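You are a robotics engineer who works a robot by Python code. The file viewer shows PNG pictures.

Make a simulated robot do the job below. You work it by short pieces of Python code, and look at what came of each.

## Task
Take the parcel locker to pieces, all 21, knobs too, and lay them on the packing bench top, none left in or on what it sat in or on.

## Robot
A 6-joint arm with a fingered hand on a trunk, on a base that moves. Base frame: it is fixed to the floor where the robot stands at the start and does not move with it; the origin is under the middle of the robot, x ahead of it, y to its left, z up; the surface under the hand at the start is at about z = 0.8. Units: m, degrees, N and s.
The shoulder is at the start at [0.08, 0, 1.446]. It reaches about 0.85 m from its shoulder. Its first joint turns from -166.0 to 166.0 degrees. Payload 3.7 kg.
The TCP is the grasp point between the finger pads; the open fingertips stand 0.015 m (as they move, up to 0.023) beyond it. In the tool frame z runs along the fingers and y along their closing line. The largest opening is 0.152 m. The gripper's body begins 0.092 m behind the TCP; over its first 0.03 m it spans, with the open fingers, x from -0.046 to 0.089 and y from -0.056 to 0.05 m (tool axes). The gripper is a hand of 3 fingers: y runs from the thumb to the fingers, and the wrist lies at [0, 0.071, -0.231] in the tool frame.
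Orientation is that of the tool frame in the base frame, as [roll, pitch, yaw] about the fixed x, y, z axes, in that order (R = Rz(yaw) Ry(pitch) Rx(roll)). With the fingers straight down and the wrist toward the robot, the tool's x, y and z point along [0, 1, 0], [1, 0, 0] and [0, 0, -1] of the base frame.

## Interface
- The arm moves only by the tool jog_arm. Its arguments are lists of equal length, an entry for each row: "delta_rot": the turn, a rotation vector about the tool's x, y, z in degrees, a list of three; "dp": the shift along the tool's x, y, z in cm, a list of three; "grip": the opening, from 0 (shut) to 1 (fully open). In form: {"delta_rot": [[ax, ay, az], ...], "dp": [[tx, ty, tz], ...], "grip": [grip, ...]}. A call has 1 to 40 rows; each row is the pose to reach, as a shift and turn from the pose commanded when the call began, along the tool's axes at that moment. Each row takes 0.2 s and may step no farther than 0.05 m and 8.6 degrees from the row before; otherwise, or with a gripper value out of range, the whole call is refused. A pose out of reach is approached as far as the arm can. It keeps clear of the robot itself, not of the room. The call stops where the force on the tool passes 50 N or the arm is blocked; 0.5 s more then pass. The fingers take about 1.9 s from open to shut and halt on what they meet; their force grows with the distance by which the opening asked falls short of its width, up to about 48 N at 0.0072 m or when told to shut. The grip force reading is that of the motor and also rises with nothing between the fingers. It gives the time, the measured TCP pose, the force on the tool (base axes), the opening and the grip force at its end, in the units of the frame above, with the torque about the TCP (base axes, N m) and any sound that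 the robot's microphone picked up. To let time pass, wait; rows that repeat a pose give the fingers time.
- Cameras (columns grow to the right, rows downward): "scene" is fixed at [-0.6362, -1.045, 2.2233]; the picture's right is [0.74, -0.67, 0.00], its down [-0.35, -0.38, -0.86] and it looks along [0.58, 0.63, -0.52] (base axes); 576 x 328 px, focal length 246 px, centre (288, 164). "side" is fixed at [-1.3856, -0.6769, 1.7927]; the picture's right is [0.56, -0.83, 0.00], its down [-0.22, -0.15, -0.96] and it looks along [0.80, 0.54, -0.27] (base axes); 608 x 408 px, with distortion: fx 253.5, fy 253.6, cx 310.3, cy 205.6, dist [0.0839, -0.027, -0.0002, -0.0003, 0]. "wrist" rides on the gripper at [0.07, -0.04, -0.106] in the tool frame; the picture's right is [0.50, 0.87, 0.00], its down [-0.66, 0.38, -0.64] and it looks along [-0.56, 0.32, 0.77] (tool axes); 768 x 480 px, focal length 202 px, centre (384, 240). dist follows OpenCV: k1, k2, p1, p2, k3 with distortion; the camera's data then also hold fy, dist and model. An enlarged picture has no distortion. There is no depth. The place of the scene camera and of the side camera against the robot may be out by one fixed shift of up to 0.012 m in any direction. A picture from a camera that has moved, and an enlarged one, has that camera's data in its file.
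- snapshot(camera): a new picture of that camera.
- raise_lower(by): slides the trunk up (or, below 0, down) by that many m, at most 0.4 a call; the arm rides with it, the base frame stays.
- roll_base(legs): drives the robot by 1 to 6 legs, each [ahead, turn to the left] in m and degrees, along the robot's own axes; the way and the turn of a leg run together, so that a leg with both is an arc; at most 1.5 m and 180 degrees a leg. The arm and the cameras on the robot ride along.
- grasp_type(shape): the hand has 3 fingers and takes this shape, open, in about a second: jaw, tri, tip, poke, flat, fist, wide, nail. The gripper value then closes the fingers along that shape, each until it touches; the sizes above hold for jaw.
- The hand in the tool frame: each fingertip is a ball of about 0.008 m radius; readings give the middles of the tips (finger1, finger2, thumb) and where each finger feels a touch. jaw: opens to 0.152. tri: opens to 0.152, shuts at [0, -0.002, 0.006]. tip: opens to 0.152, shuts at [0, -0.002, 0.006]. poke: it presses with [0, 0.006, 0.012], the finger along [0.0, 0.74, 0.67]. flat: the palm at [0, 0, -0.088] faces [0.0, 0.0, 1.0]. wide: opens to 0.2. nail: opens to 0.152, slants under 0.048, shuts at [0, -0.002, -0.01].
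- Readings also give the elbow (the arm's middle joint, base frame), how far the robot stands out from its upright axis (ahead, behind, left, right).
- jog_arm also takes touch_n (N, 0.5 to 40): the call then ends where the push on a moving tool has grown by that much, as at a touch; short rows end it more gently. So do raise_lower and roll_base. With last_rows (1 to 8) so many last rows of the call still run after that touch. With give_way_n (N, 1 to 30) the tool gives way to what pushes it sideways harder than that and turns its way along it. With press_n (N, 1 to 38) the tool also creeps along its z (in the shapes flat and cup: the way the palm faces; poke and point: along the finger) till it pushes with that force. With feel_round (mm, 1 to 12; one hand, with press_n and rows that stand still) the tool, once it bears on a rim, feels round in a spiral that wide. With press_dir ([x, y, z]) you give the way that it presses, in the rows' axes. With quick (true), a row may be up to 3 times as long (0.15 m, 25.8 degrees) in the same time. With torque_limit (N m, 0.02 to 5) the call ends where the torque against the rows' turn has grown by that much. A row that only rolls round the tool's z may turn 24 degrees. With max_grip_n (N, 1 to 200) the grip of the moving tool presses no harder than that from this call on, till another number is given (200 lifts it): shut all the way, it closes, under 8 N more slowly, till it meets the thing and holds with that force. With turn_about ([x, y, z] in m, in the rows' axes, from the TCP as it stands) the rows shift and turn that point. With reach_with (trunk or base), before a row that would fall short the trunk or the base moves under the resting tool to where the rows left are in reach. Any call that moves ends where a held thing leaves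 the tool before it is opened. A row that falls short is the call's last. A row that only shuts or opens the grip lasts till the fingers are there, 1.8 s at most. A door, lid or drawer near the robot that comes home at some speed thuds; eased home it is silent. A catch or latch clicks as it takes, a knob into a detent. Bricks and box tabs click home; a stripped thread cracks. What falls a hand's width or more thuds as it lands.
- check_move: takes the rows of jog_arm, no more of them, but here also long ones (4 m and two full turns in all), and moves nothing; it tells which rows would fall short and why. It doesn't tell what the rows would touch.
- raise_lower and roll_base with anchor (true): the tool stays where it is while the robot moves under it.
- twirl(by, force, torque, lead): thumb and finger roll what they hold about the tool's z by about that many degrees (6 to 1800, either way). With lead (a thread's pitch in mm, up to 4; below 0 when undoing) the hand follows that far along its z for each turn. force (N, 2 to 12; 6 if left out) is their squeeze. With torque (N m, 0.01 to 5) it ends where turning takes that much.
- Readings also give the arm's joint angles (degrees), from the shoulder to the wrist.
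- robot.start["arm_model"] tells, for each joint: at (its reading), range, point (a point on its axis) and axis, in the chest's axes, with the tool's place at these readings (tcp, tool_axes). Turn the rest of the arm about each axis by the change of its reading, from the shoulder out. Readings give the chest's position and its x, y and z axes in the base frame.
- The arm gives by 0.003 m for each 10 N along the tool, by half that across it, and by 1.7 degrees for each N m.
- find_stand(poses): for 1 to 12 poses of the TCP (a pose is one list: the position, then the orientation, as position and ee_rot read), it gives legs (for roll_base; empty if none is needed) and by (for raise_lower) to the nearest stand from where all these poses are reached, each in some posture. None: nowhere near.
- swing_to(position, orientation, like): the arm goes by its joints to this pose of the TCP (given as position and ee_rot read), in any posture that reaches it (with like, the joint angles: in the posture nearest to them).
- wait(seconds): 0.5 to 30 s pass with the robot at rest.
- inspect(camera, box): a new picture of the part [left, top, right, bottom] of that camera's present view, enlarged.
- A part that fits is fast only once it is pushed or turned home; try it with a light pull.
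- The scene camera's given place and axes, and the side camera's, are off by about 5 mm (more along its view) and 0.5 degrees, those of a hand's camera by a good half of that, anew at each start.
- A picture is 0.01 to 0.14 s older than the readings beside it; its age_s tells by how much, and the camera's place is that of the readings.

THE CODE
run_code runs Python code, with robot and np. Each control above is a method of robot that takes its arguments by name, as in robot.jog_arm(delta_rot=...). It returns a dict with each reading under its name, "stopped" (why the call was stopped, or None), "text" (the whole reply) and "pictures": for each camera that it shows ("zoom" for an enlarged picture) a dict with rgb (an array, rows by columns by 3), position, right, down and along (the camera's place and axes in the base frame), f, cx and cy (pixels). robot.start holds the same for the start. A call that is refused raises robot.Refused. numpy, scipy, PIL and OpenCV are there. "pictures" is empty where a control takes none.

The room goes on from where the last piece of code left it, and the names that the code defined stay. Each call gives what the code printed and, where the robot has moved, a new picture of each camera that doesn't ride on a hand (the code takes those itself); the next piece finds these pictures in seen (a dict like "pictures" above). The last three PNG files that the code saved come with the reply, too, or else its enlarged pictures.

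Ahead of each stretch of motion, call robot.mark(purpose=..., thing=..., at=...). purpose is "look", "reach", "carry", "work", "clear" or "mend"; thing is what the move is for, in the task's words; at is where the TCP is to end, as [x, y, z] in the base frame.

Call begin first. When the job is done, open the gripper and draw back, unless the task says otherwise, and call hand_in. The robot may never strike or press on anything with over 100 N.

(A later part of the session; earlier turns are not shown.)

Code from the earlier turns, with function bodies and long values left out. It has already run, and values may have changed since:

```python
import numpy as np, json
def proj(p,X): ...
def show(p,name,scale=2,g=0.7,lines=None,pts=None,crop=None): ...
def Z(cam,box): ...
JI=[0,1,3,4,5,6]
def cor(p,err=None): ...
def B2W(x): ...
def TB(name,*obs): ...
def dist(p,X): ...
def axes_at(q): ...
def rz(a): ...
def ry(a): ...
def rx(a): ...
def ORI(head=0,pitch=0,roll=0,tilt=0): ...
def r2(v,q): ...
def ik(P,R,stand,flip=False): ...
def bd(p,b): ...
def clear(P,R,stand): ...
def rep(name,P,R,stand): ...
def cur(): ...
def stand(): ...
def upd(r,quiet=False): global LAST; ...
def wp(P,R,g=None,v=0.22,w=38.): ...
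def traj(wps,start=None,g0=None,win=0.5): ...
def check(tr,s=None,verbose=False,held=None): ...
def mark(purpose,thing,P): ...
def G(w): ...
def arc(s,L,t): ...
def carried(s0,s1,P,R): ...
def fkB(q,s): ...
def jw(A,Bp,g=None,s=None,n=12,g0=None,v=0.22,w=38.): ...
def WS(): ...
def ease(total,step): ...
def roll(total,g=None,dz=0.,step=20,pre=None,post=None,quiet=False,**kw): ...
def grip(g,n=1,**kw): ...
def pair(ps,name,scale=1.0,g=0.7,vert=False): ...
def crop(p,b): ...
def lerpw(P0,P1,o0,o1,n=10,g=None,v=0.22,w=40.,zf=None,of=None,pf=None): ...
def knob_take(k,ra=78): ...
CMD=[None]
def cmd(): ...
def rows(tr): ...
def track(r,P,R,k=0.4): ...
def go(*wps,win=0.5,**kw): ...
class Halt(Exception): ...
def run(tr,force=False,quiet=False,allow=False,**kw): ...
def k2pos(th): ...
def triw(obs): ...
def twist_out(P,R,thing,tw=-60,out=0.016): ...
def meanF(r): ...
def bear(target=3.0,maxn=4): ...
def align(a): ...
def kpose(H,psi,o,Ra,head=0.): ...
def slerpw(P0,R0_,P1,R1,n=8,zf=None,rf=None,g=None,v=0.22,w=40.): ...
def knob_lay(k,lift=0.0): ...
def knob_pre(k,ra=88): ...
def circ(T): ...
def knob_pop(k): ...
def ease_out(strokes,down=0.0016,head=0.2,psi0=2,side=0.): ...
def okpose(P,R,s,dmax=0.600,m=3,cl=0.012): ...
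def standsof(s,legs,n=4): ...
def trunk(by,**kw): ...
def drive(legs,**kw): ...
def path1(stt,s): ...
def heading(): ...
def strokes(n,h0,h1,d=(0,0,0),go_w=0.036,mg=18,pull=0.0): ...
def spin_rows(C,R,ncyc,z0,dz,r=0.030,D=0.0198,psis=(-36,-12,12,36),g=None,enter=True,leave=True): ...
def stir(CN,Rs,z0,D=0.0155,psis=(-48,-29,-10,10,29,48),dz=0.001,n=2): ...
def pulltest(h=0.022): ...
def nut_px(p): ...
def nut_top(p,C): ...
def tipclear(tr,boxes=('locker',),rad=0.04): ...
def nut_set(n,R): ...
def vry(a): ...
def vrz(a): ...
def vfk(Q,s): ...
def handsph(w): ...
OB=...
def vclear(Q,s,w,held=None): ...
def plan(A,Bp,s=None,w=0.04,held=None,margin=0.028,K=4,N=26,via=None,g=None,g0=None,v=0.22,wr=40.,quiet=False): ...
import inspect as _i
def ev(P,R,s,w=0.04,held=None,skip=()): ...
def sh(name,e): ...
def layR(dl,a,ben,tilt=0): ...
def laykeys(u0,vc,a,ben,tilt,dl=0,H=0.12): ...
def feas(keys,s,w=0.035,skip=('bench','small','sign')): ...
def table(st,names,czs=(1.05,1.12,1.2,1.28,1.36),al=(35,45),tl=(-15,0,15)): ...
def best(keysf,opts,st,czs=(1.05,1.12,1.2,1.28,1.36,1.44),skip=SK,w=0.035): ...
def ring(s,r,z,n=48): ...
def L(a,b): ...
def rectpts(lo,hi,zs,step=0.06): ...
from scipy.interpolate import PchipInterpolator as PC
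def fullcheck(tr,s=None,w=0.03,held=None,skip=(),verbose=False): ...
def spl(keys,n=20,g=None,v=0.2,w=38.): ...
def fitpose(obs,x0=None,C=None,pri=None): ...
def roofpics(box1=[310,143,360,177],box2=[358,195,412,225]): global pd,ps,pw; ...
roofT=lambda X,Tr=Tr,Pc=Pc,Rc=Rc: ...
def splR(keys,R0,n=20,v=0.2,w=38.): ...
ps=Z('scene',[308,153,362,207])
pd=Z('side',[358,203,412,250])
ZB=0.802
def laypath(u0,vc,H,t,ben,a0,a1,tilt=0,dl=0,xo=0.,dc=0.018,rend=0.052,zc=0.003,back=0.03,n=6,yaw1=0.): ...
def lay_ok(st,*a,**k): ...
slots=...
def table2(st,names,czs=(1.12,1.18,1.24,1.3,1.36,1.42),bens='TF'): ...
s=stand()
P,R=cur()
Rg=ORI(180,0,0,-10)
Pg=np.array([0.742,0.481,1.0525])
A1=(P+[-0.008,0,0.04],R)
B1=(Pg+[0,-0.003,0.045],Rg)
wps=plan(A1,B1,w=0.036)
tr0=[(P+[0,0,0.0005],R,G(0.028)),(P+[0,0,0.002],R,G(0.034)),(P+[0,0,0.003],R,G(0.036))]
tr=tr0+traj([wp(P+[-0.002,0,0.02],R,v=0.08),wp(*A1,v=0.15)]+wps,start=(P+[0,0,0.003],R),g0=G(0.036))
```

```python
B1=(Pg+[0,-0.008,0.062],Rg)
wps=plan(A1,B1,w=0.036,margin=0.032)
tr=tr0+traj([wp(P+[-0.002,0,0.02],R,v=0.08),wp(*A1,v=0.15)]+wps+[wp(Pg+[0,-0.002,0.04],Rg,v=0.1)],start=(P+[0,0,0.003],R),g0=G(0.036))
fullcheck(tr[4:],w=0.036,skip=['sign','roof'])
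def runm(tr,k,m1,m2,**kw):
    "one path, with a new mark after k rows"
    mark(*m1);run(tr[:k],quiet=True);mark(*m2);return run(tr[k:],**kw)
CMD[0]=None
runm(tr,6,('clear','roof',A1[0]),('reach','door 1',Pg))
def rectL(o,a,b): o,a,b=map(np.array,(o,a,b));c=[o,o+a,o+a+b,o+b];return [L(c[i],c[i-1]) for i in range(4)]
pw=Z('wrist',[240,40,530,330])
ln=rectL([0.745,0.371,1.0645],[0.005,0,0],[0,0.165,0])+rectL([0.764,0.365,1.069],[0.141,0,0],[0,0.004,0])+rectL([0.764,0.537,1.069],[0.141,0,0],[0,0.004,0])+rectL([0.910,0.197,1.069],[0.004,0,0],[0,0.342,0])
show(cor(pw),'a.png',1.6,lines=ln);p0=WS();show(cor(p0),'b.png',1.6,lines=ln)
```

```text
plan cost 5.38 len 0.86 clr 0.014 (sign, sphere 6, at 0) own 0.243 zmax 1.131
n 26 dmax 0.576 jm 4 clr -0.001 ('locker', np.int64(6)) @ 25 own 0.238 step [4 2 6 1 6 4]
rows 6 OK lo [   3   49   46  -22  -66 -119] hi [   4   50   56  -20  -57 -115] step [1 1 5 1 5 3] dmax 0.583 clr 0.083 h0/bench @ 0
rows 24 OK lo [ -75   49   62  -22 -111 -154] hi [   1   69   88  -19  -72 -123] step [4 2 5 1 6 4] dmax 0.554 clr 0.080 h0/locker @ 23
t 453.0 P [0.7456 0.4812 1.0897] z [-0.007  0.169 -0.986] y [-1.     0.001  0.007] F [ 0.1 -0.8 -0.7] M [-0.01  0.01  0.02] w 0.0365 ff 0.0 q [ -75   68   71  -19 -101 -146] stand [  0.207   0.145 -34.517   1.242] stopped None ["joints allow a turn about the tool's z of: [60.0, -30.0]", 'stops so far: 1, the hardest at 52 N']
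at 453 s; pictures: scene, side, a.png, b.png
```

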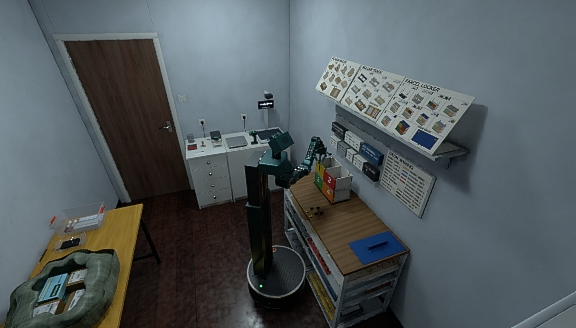

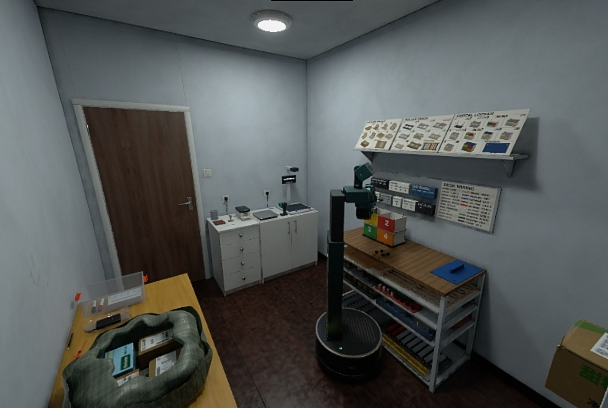

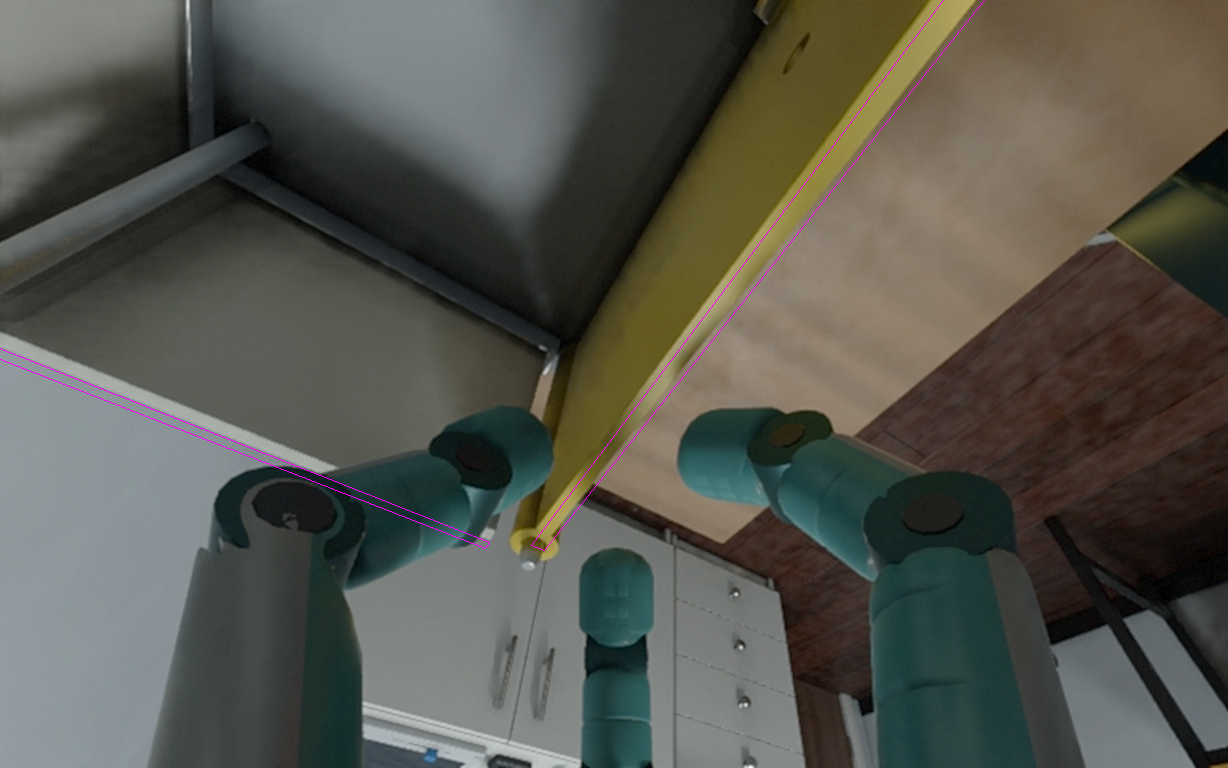

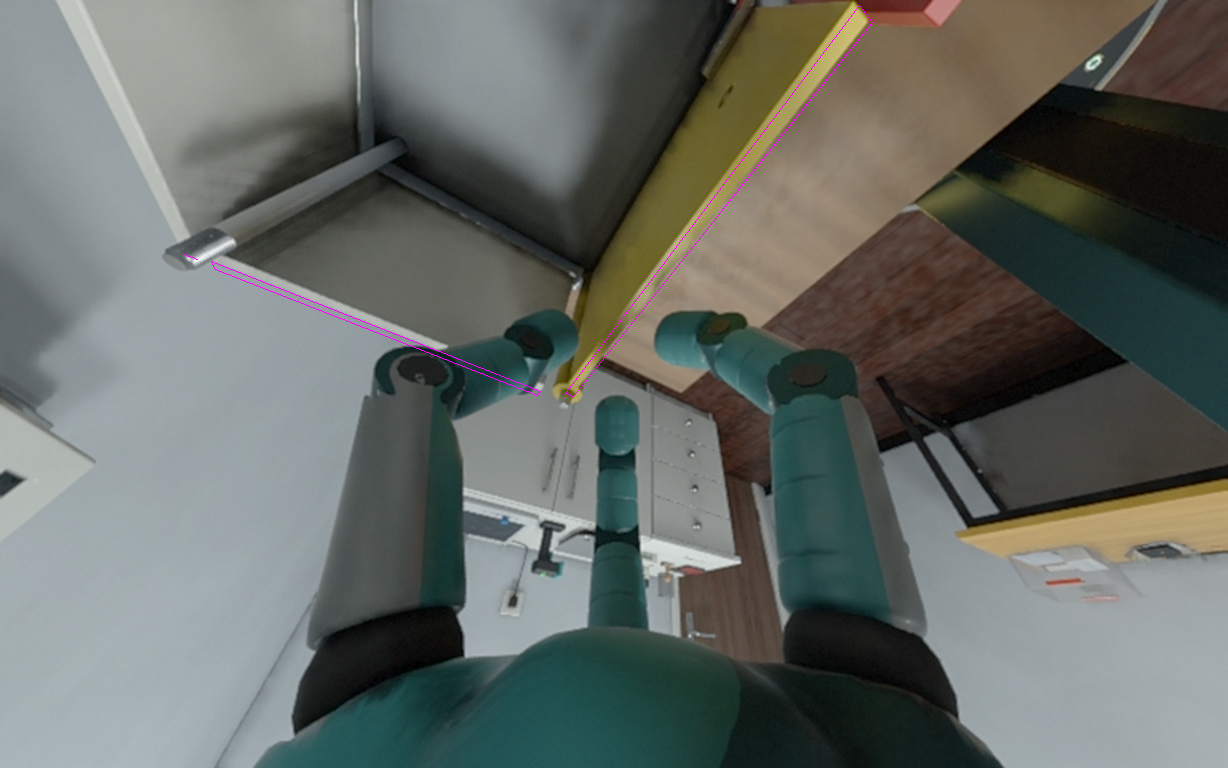

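```python
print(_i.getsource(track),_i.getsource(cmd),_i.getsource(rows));print(cmd()[0])
Pg=np.array([0.7435,0.482,1.0525])
go(wp(Pg,Rg,v=0.07),win=0.3)
r=grip(0.,2,max_grip_n=36);print(r['text'])
pw=Z('wrist',[240,40,530,330]);show(cor(pw),'a.png',1.2,lines=ln)
```

```text
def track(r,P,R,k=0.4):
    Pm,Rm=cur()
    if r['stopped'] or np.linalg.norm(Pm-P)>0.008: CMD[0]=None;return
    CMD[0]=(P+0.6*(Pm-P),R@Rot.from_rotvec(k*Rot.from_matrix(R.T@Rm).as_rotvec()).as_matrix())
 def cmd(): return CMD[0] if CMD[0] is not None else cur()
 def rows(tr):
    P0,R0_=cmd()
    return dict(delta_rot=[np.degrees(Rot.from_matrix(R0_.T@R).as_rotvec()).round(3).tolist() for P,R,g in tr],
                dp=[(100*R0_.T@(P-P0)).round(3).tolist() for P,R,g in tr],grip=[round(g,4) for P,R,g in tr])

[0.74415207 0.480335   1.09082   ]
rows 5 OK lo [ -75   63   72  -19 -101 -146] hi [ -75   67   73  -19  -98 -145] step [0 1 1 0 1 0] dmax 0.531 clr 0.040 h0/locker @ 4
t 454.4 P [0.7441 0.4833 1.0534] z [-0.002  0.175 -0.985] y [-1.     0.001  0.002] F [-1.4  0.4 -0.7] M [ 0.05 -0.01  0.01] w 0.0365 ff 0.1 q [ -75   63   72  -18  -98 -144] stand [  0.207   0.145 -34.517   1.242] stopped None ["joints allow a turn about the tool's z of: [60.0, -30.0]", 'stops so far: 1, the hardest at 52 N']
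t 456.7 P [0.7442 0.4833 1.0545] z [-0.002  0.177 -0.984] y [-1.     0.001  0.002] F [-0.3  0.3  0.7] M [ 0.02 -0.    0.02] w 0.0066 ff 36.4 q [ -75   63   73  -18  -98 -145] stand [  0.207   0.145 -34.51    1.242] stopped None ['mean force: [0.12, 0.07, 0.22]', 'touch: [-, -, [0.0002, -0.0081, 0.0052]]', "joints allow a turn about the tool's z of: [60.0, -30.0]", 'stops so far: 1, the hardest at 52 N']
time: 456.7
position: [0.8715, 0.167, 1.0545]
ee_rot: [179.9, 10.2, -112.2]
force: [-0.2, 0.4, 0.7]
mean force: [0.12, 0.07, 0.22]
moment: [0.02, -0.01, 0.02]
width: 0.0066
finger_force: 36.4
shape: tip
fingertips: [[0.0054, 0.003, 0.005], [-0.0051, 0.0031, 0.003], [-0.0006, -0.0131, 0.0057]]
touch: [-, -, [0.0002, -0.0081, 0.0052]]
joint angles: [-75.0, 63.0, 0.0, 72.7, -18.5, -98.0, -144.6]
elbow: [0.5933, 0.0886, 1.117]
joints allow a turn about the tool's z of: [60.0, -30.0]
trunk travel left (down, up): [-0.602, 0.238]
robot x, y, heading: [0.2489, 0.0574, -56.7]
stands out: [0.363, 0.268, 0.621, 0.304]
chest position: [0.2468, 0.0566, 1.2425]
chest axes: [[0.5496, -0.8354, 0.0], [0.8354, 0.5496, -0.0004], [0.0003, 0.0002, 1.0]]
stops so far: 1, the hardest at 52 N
at 457 s; pictures: scene, side, a.png
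```

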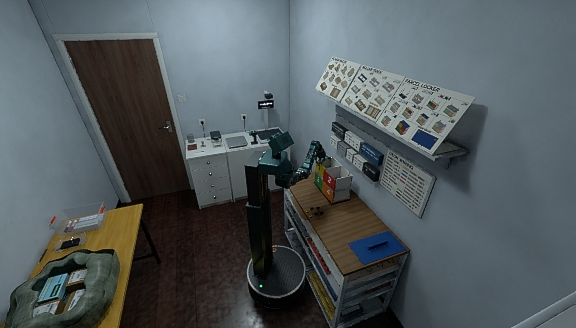

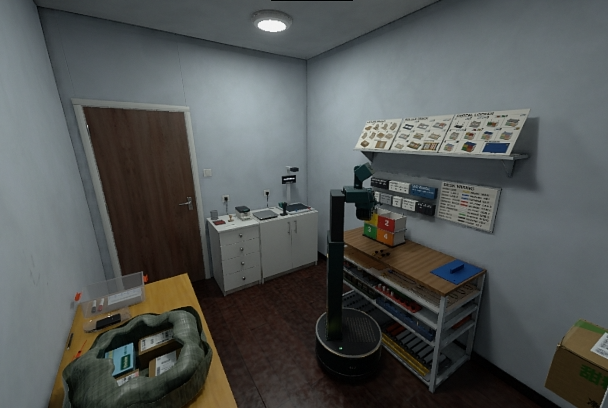

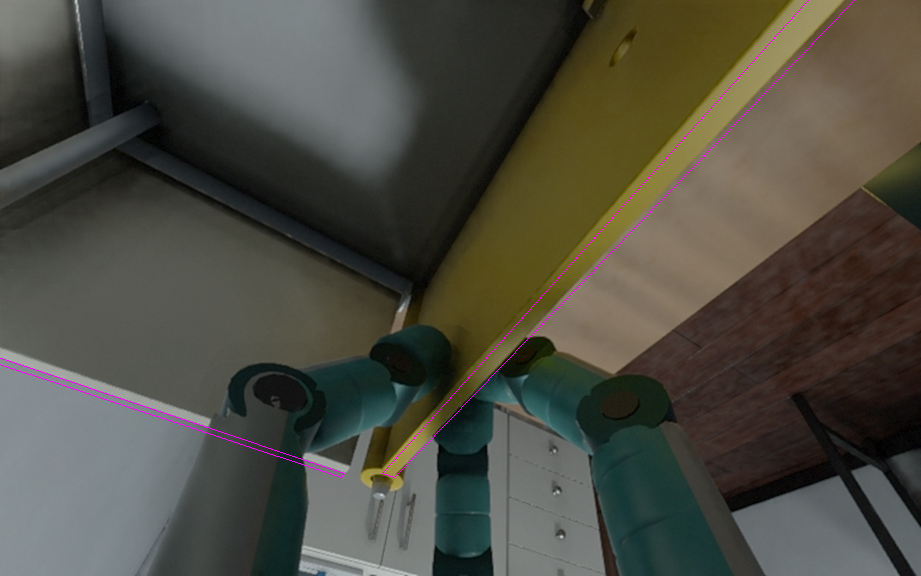

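```python
Pg,Rg=cur()
DLp=lambda X,Pg=Pg,Rg=Rg:(np.array(X)-Pg)@Rg
mark('work','door 1',Pg+[0,0,0.14])
r=upd(robot.raise_lower(by=0.14,touch_n=9));CMD[0]=None
def overlay(f,corners,boxS=None,boxD=None,wbox=[200,0,560,330],g=0.6):
    "draws a held panel (tool-frame map f) over the three views"
    global ps,pd,pw
    P,R=cur();X=[P+R@f(c) for c in corners];ln=[L(X[i],X[i-1]) for i in range(len(X))]
    def box(cam,asp,half):
        c=proj(cor(seen0[cam]),B2W(np.mean(X,0)));return [int(c[0]-half),int(c[1]-half/asp),int(c[0]+half),int(c[1]+half/asp)]
    ps=Z('scene',boxS or box('scene',1.4,30));pd=Z('side',boxD or box('side',1.4,30));pw=Z('wrist',wbox)
    show(cor(ps),'a.png',1.5,g=g,lines=ln);show(cor(pd),'b.png',1.4,g=g,lines=ln);show(cor(pw),'c.png',1.2,g=g,lines=ln)
seen0=dict(seen)
DLc=[(0.749,0.371,1.0645),(0.7485,0.536,1.0645),(0.7485,0.536,0.947),(0.749,0.371,0.947)]
overlay(DLp,DLc)
```

```text
t 466.1 P [0.7449 0.4824 1.1933] z [-0.002  0.175 -0.985] y [-1.     0.001  0.002] F [-0.7 -0.6 -0.7] M [ 0.03 -0.01 -0.01] w 0.0067 ff 35.8 q [ -75   63   72  -18  -98 -145] stand [  0.207   0.146 -34.517   1.382] stopped None ['touch: [-, -, [0.0003, -0.0083, 0.006]]', 'stops so far: 1, the hardest at 52 N']
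at 466 s; pictures: scene, side, a.png, b.png, c.png
```

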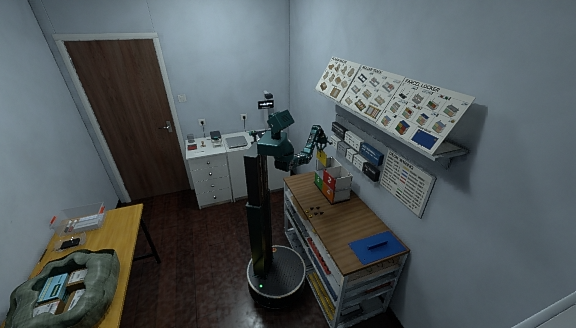

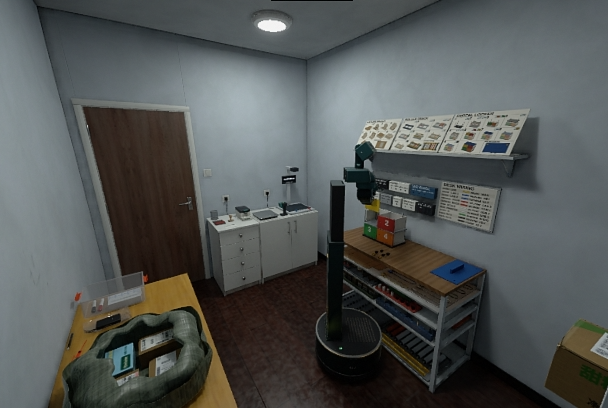

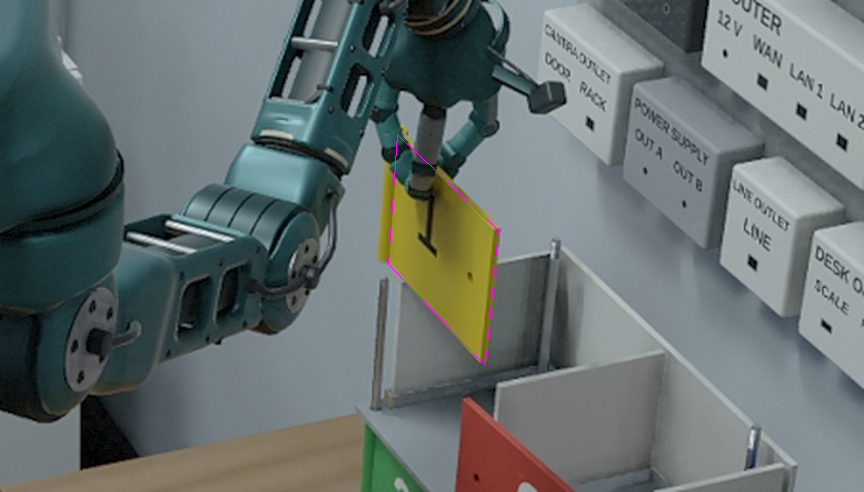

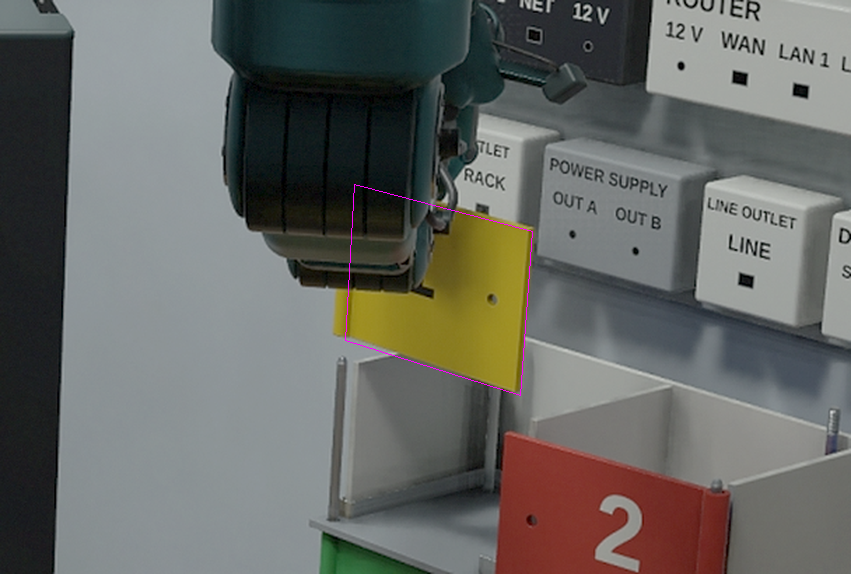

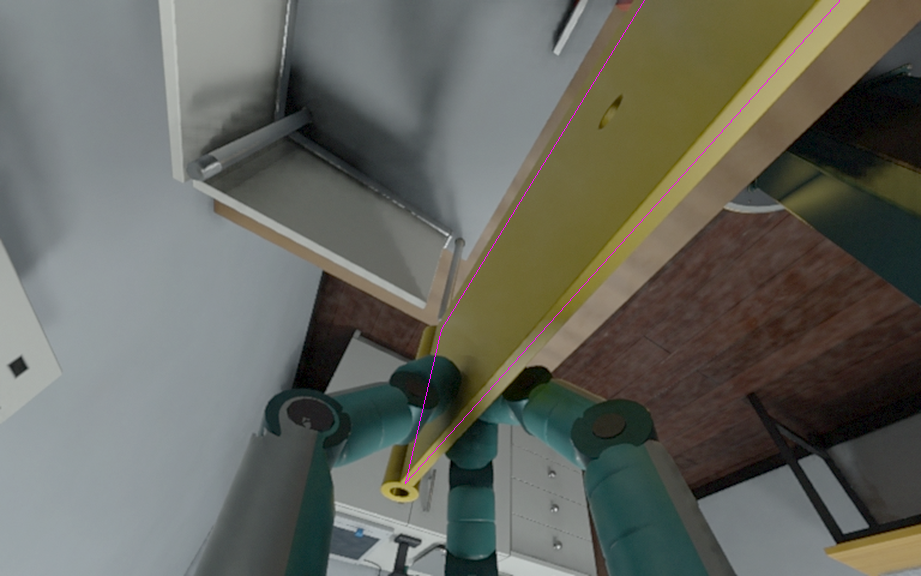

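```python
def edgepts(c,n=4):
    c=np.array(c,float);return np.concatenate([c[i-1]+(c[i]-c[i-1])*np.linspace(0,1,n,endpoint=False)[:,None] for i in range(len(c))])
DLc=[(0.749,0.371,1.0645),(0.7485,0.547,1.0645),(0.7485,0.547,0.947),(0.749,0.371,0.947)]
held=DLp(edgepts(DLc))
S0,piv,rel=laypath(0.890,-0.1215,0.1175,0.005,'T',35,47,-10,xo=-0.024,dc=0.016)
print('door at first touch',np.round(S0[0]+DLp(DLc)@S0[1].T,4))
s=stand()
for cz in (1.18,1.2,1.22):
    fullcheck([S0]+piv+rel,s[:3]+(cz,),w=0.02,skip=['bench'])
for P_,R_,w_ in [S0]+piv+rel:
    e=ev(P_,R_,s[:3]+(1.19,),w=w_);sh(str(np.round(P_,4))+' w %.3f'%w_,e)
OB['locker']=([0.728,0.188,0.8],[0.927,0.549,1.075])
dz=s[3]-1.19
A=cur();A1=(A[0]+[-0.03,-0.005,0.006],A[1]);B1=(S0[0]+[-0.035,0,0.025+dz],S0[1])
wps=plan(A1,B1,w=0.007,held=held,margin=0.03)
tr=traj([wp(*A1,v=0.12)]+wps,start=A);fullcheck(tr,w=0.007,held=held,verbose=True)
```

```text
door at first touch [[ 0.9114 -0.0322  0.8701]
 [ 0.9122 -0.2082  0.8703]
 [ 1.0084 -0.2078  0.8027]
 [ 1.0075 -0.0318  0.8026]]
n 13 dmax 0.588 jm 13 clr 0.059 ('roof', np.int64(9)) @ 6 own 0.351 step [0 2 4 1 2 0]
n 13 dmax 0.593 jm 16 clr 0.059 ('roof', np.int64(9)) @ 6 own 0.348 step [0 2 5 1 2 0]
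n 13 dmax 0.598 jm 20 clr 0.059 ('roof', np.int64(9)) @ 6 own 0.345 step [0 2 6 1 2 0]
[ 0.9227 -0.1445  0.8681] w 0.008 [-12  51  59  -2 -93 -15] d 0.560 clr 0.038 ('bench', np.int64(13)) col 0.349 jm 22(4)
[ 0.9188 -0.1445  0.8622] w 0.008 [-13  51  58  -2 -94 -15] d 0.563 clr 0.034 ('bench', np.int64(14)) col 0.351 jm 21(4)
[ 0.9153 -0.1445  0.856 ] w 0.009 [-13  52  56  -3 -95 -15] d 0.566 clr 0.029 ('bench', np.int64(14)) col 0.353 jm 20(4)
[ 0.9124 -0.1445  0.8496] w 0.009 [-13  53  54  -4 -96 -15] d 0.570 clr 0.023 ('bench', np.int64(12)) col 0.355 jm 19(4)
[ 0.91   -0.1445  0.843 ] w 0.010 [-13  54  51  -5 -96 -15] d 0.575 clr 0.016 ('bench', np.int64(12)) col 0.358 jm 19(4)
[ 0.9081 -0.1445  0.8363] w 0.012 [-13  55  48  -5 -96 -15] d 0.581 clr 0.009 ('bench', np.int64(12)) col 0.362 jm 19(4)
[ 0.9068 -0.1445  0.8294] w 0.014 [-13  57  43  -6 -95 -15] d 0.587 clr 0.002 ('bench', np.int64(12)) col 0.367 jm 20(4)
[ 0.9113 -0.1445  0.8337] w 0.026 [-14  58  41  -6 -94 -15] d 0.590 clr 0.002 ('bench', np.int64(12)) col 0.370 jm 21(4)
[ 0.9125 -0.1445  0.8379] w 0.039 [-14  59  41  -6 -94 -15] d 0.590 clr 0.002 ('bench', np.int64(12)) col 0.371 jm 21(4)
[ 0.9103 -0.1445  0.8421] w 0.051 [-14  58  43  -6 -96 -15] d 0.587 clr 0.002 ('bench', np.int64(12)) col 0.370 jm 19(4)
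[ 0.9082 -0.1445  0.8463] w 0.063 [-13  58  45  -6 -98 -16] d 0.584 clr 0.002 ('bench', np.int64(12)) col 0.369 jm 17(4)
[ 0.906  -0.1445  0.8505] w 0.076 [-13  57  47  -6 -99 -16] d 0.582 clr 0.002 ('bench', np.int64(12)) col 0.367 jm 16(4)
[ 0.9039 -0.1445  0.8547] w 0.088 [ -13   57   49   -6 -100  -16] d 0.579 clr 0.002 ('bench', np.int64(12)) col 0.366 jm 15(4)
plan cost 5.14 len 0.68 clr 0.015 (locker, sphere 27, at 0) own 0.103 zmax 1.237
[0.74  0.482 1.194] [ -75   62   74  -19  -99 -145] d 0.525 clr 0.008 ('locker', np.int64(27)) col 0.138 jm 16(4)
[0.73  0.476 1.198] [ -76   61   79  -19 -102 -145] d 0.513 clr 0.011 ('locker', np.int64(27)) col 0.132 jm 13(4)
[0.727 0.458 1.204] [ -75   59   85  -20 -105 -147] d 0.496 clr 0.018 ('locker', np.int64(15)) col 0.125 jm 10(4)
[0.736 0.426 1.213] [ -72   58   90  -21 -107 -148] d 0.478 clr 0.025 ('locker', np.int64(15)) col 0.120 jm 8(4)
[0.75  0.391 1.222] [ -68   57   95  -21 -109 -148] d 0.463 clr 0.030 ('locker', np.int64(15)) col 0.117 jm 6(4)
[0.764 0.355 1.229] [ -64   56   99  -21 -110 -147] d 0.450 clr 0.033 ('locker', np.int64(15)) col 0.115 jm 5(4)
[0.778 0.319 1.234] [ -59   55  102  -20 -111 -145] d 0.439 clr 0.033 ('locker', np.int64(15)) col 0.111 jm 4(4)
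[0.79  0.283 1.236] [ -54   54  104  -19 -111 -142] d 0.430 clr 0.030 ('locker', np.int64(15)) col 0.108 jm 4(4)
[0.801 0.247 1.234] [ -50   53  106  -18 -111 -138] d 0.423 clr 0.028 ('locker', np.int64(15)) col 0.105 jm 4(4)
[0.81  0.213 1.229] [ -45   52  107  -17 -111 -134] d 0.419 clr 0.027 ('locker', np.int64(30)) col 0.103 jm 4(4)
[0.816 0.181 1.221] [ -41   50  108  -16 -111 -129] d 0.417 clr 0.031 ('locker', np.int64(30)) col 0.102 jm 4(4)
[0.821 0.152 1.21 ] [ -37   49  108  -15 -111 -124] d 0.416 clr 0.031 ('locker', np.int64(29)) col 0.103 jm 4(4)
[0.825 0.126 1.199] [ -34   47  108  -14 -111 -119] d 0.417 clr 0.037 ('locker', np.int64(28)) col 0.104 jm 4(4)
[0.827 0.102 1.187] [ -31   45  107  -14 -111 -113] d 0.418 clr 0.049 ('locker', np.int64(28)) col 0.107 jm 4(4)
[0.829 0.08  1.176] [ -28   44  107  -13 -111 -107] d 0.420 clr 0.042 ('boxes', np.int64(27)) col 0.111 jm 4(4)
[0.831 0.06  1.166] [ -26   42  106  -13 -110 -102] d 0.422 clr 0.036 ('boxes', np.int64(27)) col 0.115 jm 5(4)
[0.833 0.041 1.156] [ -24   41  106  -13 -110  -96] d 0.425 clr 0.031 ('boxes', np.int64(27)) col 0.120 jm 5(4)
[0.835 0.024 1.147] [ -22   40  105  -12 -110  -89] d 0.428 clr 0.029 ('boxes', np.int64(27)) col 0.125 jm 5(4)
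[0.837 0.007 1.139] [ -20   39  104  -12 -110  -83] d 0.431 clr 0.029 ('boxes', np.int64(27)) col 0.131 jm 5(4)
[ 0.839 -0.009  1.132] [ -19   39  103  -12 -111  -77] d 0.435 clr 0.031 ('boxes', np.int64(27)) col 0.137 jm 4(4)
[ 0.842 -0.025  1.126] [ -18   38  102  -12 -111  -70] d 0.439 clr 0.043 ('boxes', np.int64(27)) col 0.144 jm 4(4)
[ 0.845 -0.04   1.12 ] [ -17   38  100  -12 -110  -64] d 0.445 clr 0.041 ('poster', np.int64(27)) col 0.152 jm 5(4)
[ 0.849 -0.056  1.115] [ -16   38   98  -11 -110  -57] d 0.451 clr 0.039 ('poster', np.int64(27)) col 0.159 jm 5(4)
[ 0.853 -0.072  1.11 ] [ -15   38   96  -11 -110  -50] d 0.460 clr 0.036 ('poster', np.int64(27)) col 0.163 jm 5(4)
[ 0.859 -0.087  1.104] [ -14   39   93  -10 -109  -43] d 0.470 clr 0.034 ('poster', np.int64(27)) col 0.167 jm 6(4)
[ 0.866 -0.103  1.099] [ -14   40   89   -8 -108  -36] d 0.482 clr 0.032 ('poster', np.int64(27)) col 0.172 jm 7(4)
[ 0.873 -0.118  1.094] [ -13   42   85   -6 -107  -29] d 0.496 clr 0.029 ('poster', np.int64(27)) col 0.176 jm 8(4)
[ 0.881 -0.132  1.089] [ -12   44   80   -4 -106  -22] d 0.510 clr 0.027 ('poster', np.int64(27)) col 0.180 jm 9(4)
[ 0.886 -0.141  1.086] [ -11   45   76   -2 -105  -18] d 0.520 clr 0.025 ('poster', np.int64(27)) col 0.183 jm 10(4)
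[ 0.888 -0.144  1.085] [ -11   46   75   -1 -104  -17] d 0.523 clr 0.025 ('poster', np.int64(27)) col 0.184 jm 11(4)
n 30 dmax 0.525 jm 4 clr 0.008 ('locker', np.int64(27)) @ 0 own 0.102 step [5 2 6 2 3 7]
at 466 s; pictures: none, as the robot has not moved
```

```python
A1=(A[0]+[-0.002,-0.004,0.014],A[1])
wps=plan(A1,B1,w=0.007,held=held,margin=0.03)
tr=traj([wp(*A1,v=0.1)]+wps,start=A);fullcheck(tr,w=0.007,held=held)
mark('carry','door 1',piv[-1][0])
run(tr);trunk(-dz)
overlay(DLp,DLc)
```

```text
plan cost 5.03 len 0.67 clr 0.021 (locker, sphere 27, at 0) own 0.103 zmax 1.233
n 29 dmax 0.528 jm 4 clr 0.010 ('locker', np.int64(27)) @ 0 own 0.103 step [5 2 5 2 3 7]
rows 29 OK lo [ -75   41   73  -19 -111 -146] hi [-11  63  99  -1 -99 -17] step [5 2 5 2 3 7] dmax 0.528 clr 0.114 h0/boxes @ 9
t 472.4 P [ 0.8869 -0.1441  1.0866] z [ 0.807 -0.177 -0.563] y [0.573 0.004 0.82 ] F [ 1.5 -0.7 -0.6] M [-0.03  0.05  0.04] w 0.0067 ff 35.6 q [ -11   46   76   -2 -105  -17] stand [  0.207   0.145 -34.517   1.382] stopped None ['touch: [-, -, [-0.0001, -0.0082, 0.0064]]', "joints allow a turn about the tool's z of: [190.0, -150.0]", 'stops so far: 1, the hardest at 52 N']
t 475.3 P [ 0.8885 -0.1428  0.8955] z [ 0.807 -0.177 -0.563] y [0.573 0.004 0.82 ] F [ 0.7 -0.1 -0.3] M [-0.02  0.02  0.  ] w 0.0067 ff 36.3 q [ -11   46   75   -2 -105  -17] stand [  0.207   0.143 -34.517   1.19 ] stopped None ['touch: [-, -, [0.0007, -0.0075, 0.0061]]', 'stops so far: 1, the hardest at 52 N']
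at 475 s; pictures: scene, side, a.png, b.png, c.png
```

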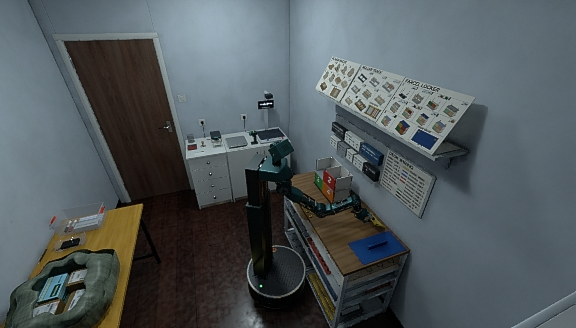

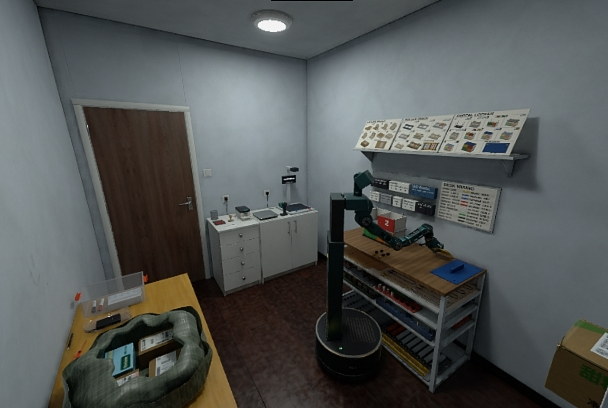

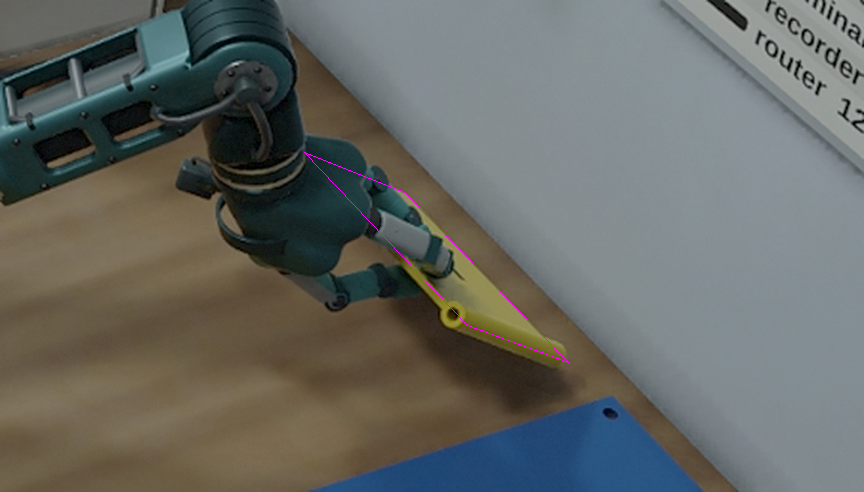

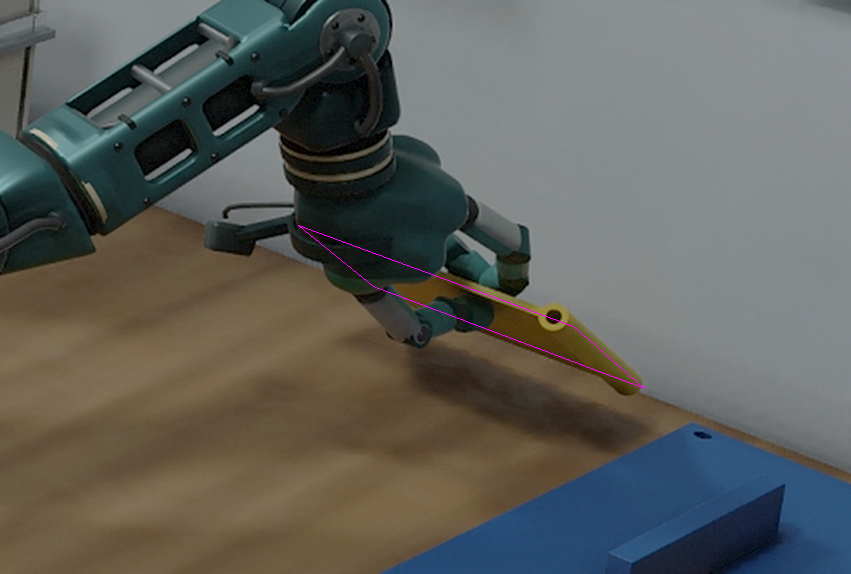

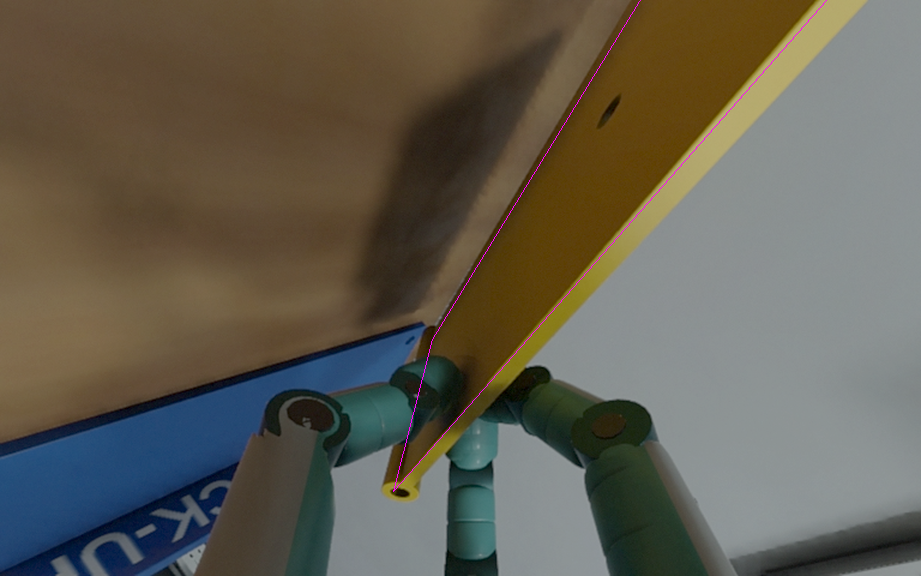

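```python
def pivrows(S0,piv,zo=0.):
    n=len(piv);out=[]
    w_=[wp(P+[0,0,zo*(1-(i+1)/n)],R,v=0.05,w=20) for i,(P,R,w) in enumerate(piv)]
    return traj(w_,start=cmd(),g0=0.,win=0.3)
go(wp(S0[0]+[-0.004,0,0.013],S0[1],v=0.08),wp(S0[0]+[0,0,0.0055],S0[1],v=0.04),win=0.3)
r=run(pivrows(S0,piv,0.004),max_grip_n=12)
print(r['text'])
ps=Z('scene',[345,205,405,248]);pd=Z('side',[415,235,475,278]);pw=Z('wrist',[250,60,520,330])
show(ps,'a.png',1.5,g=0.6);show(pd,'b.png',1.5,g=0.6);show(pw,'c.png',1.3,g=0.55)
```

```text
rows 5 OK lo [ -13   46   60   -2 -104  -16] hi [-12  51  74  -2 -94 -15] step [0 2 5 0 3 0] dmax 0.559 clr 0.077 h5/bench @ 4
t 477.2 P [ 0.9215 -0.1452  0.8714] z [ 0.809 -0.168 -0.564] y [ 0.572 -0.     0.82 ] F [ 0.7 -0.1 -0.8] M [-0.03  0.03  0.01] w 0.0067 ff 36.2 q [-12  50  60  -2 -94 -15] stand [  0.207   0.143 -34.517   1.19 ] stopped None ['touch: [-, -, [0.0003, -0.0074, 0.0059]]', "joints allow a turn about the tool's z of: [180.0, -140.0]", 'stops so far: 1, the hardest at 52 N']
rows 7 OK lo [-14  51  44  -6 -96 -15] hi [-13  57  60  -2 -95 -15] step [0 1 4 1 1 0] dmax 0.587 clr 0.052 h0/bench @ 6
t 479.0 P [ 0.9082 -0.1453  0.8351] z [ 0.694 -0.172 -0.7  ] y [ 0.71  -0.003  0.704] F [-1.4  0.5  7.5] M [ 0.11 -0.71 -0.05] w 0.0066 ff 12.1 q [-13  55  46  -6 -95 -15] stand [  0.205   0.145 -34.517   1.19 ] stopped None ['touch: [[0.0042, -0.0014, 0.0096], -, [0.0002, -0.0226, -0.0031]]', "joints allow a turn about the tool's z of: [190.0, -150.0]", 'stops so far: 1, the hardest at 52 N']
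time: 479.0
position: [0.7864, -0.477, 0.8351]
ee_rot: [134.8, 6.9, 60.7]
force: [-1.1, 1.0, 7.5]
moment: [-0.17, -0.7, -0.05]
width: 0.0066
finger_force: 12.1
shape: tip
fingertips: [[0.0065, 0.0025, 0.0035], [-0.0054, 0.0029, 0.0039], [-0.0007, -0.0189, 0.0096]]
touch: [[0.0042, -0.0014, 0.0096], -, [0.0002, -0.0226, -0.0031]]
joint angles: [-13.3, 55.4, 0.0, 46.5, -5.5, -95.3, -15.2]
elbow: [0.505, -0.216, 1.024]
joints allow a turn about the tool's z of: [190.0, -150.0]
trunk travel left (down, up): [-0.55, 0.29]
robot x, y, heading: [0.2489, 0.0574, -56.7]
stands out: [0.765, 0.268, 0.304, 0.304]
chest position: [0.2441, 0.0567, 1.1897]
chest axes: [[0.5495, -0.8355, 0.0014], [0.8355, 0.5495, 0.0006], [-0.0013, 0.0009, 1.0]]
stops so far: 1, the hardest at 52 N
at 479 s; pictures: scene, side, a.png, b.png, c.png
```

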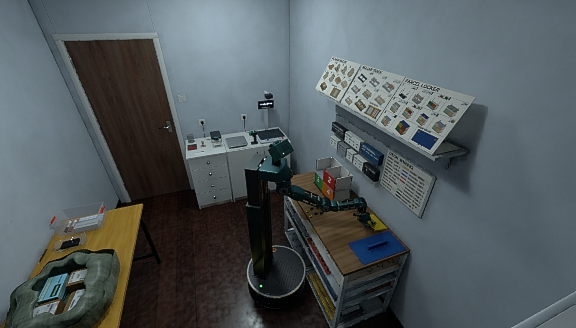

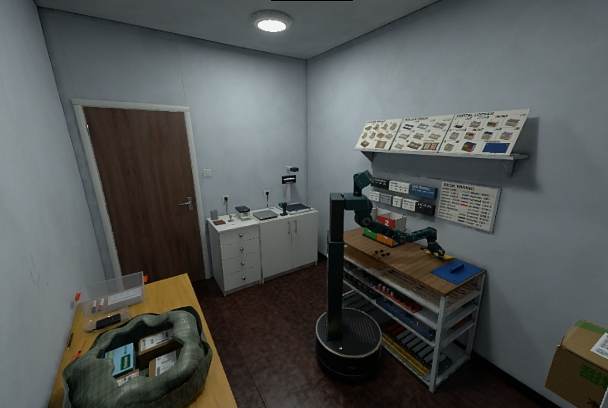

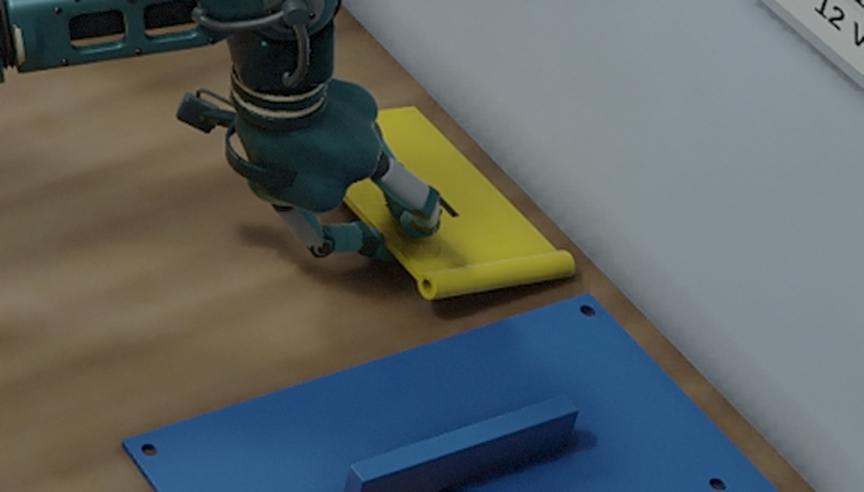

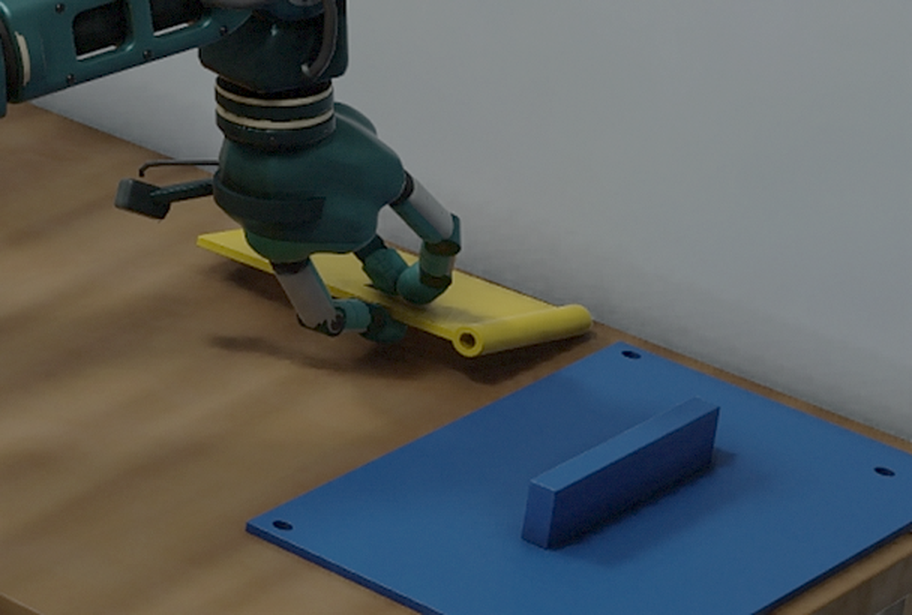

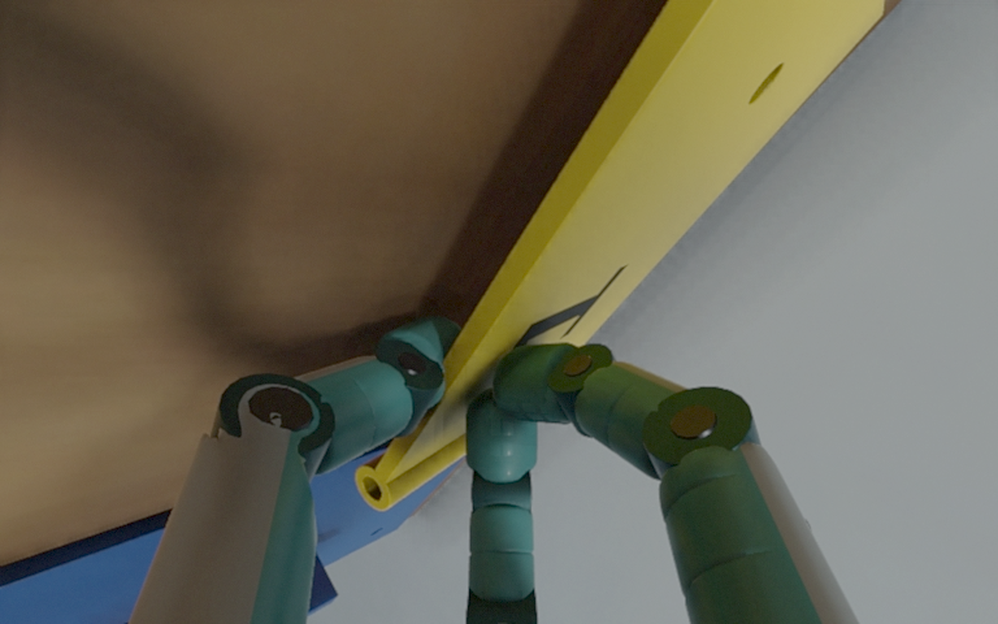

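```python
CMD[0]=(piv[-1][0],piv[-1][1])
def relrows(rel,start,w0,extra=0.012,dl=0,dt=0.3):
    D=rz(dl)@[1.,0,0];K=[(start[0],start[1],w0)]+list(rel)+[(rel[-1][0]-D*extra+[0,0,0.002],rel[-1][1],rel[-1][2])]
    t=np.arange(len(K))*dt;tt=np.linspace(0,t[-1],int(np.ceil(t[-1]/0.2))+1)[1:]
    Pm=PC(t,np.array([k[0] for k in K]))(tt);W=np.interp(tt,t,[k[2] for k in K])
    return [(p,rel[-1][1],G(w)) for p,w in zip(Pm,W)]
mark('clear','door 1',rel[-1][0])
tr=relrows(rel,cmd(),0.014)
r=run(tr);print(r['text'])
ps=Z('scene',[345,205,405,248]);pd=Z('side',[415,235,475,278]);pw=Z('wrist',[200,20,570,330])
ln=rectL([0.890,-0.2095,ZB+0.005],[0.1175,0,0],[0,0.176,0])
show(cor(ps),'a.png',1.5,g=0.6,lines=ln);show(cor(pd),'b.png',1.5,g=0.6,lines=ln);show(cor(pw),'c.png',1.3,g=0.55,lines=ln)
```

```text
rows 11 OK lo [ -14   54   39   -6 -104  -17] hi [-13  60  55  -6 -93 -15] step [0 2 5 0 3 1] dmax 0.592 clr 0.055 h0/bench @ 0
t 481.5 P [ 0.8919 -0.1455  0.8575] z [ 0.67  -0.172 -0.722] y [ 0.733 -0.001  0.68 ] F [ 0.1 -0.3  0.5] M [0.   0.   0.03] w 0.0877 ff 0.0 q [ -13   54   55   -6 -104  -17] stand [  0.207   0.145 -34.517   1.19 ] stopped None ["joints allow a turn about the tool's z of: [190.0, -150.0]", 'stops so far: 1, the hardest at 52 N']
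time: 481.5
position: [0.7712, -0.471, 0.8575]
ee_rot: [136.7, 7.2, 61.0]
force: [0.0, -0.3, 0.5]
moment: [0.0, 0.0, 0.03]
width: 0.0877
finger_force: 0.0
shape: tip
fingertips: [[0.0441, 0.0263, 0.0058], [-0.0453, 0.0267, 0.0062], [-0.0002, -0.0517, 0.0064]]
joint angles: [-12.9, 53.9, 0.0, 55.4, -6.3, -104.1, -16.7]
elbow: [0.5035, -0.214, 1.0168]
joints allow a turn about the tool's z of: [190.0, -150.0]
trunk travel left (down, up): [-0.55, 0.29]
robot x, y, heading: [0.2489, 0.0574, -56.7]
stands out: [0.781, 0.268, 0.304, 0.304]
chest position: [0.2468, 0.0561, 1.1905]
chest axes: [[0.5495, -0.8355, 0.0001], [0.8355, 0.5495, 0.0001], [-0.0001, 0.0, 1.0]]
stops so far: 1, the hardest at 52 N
at 482 s; pictures: scene, side, a.png, b.png, c.png
```

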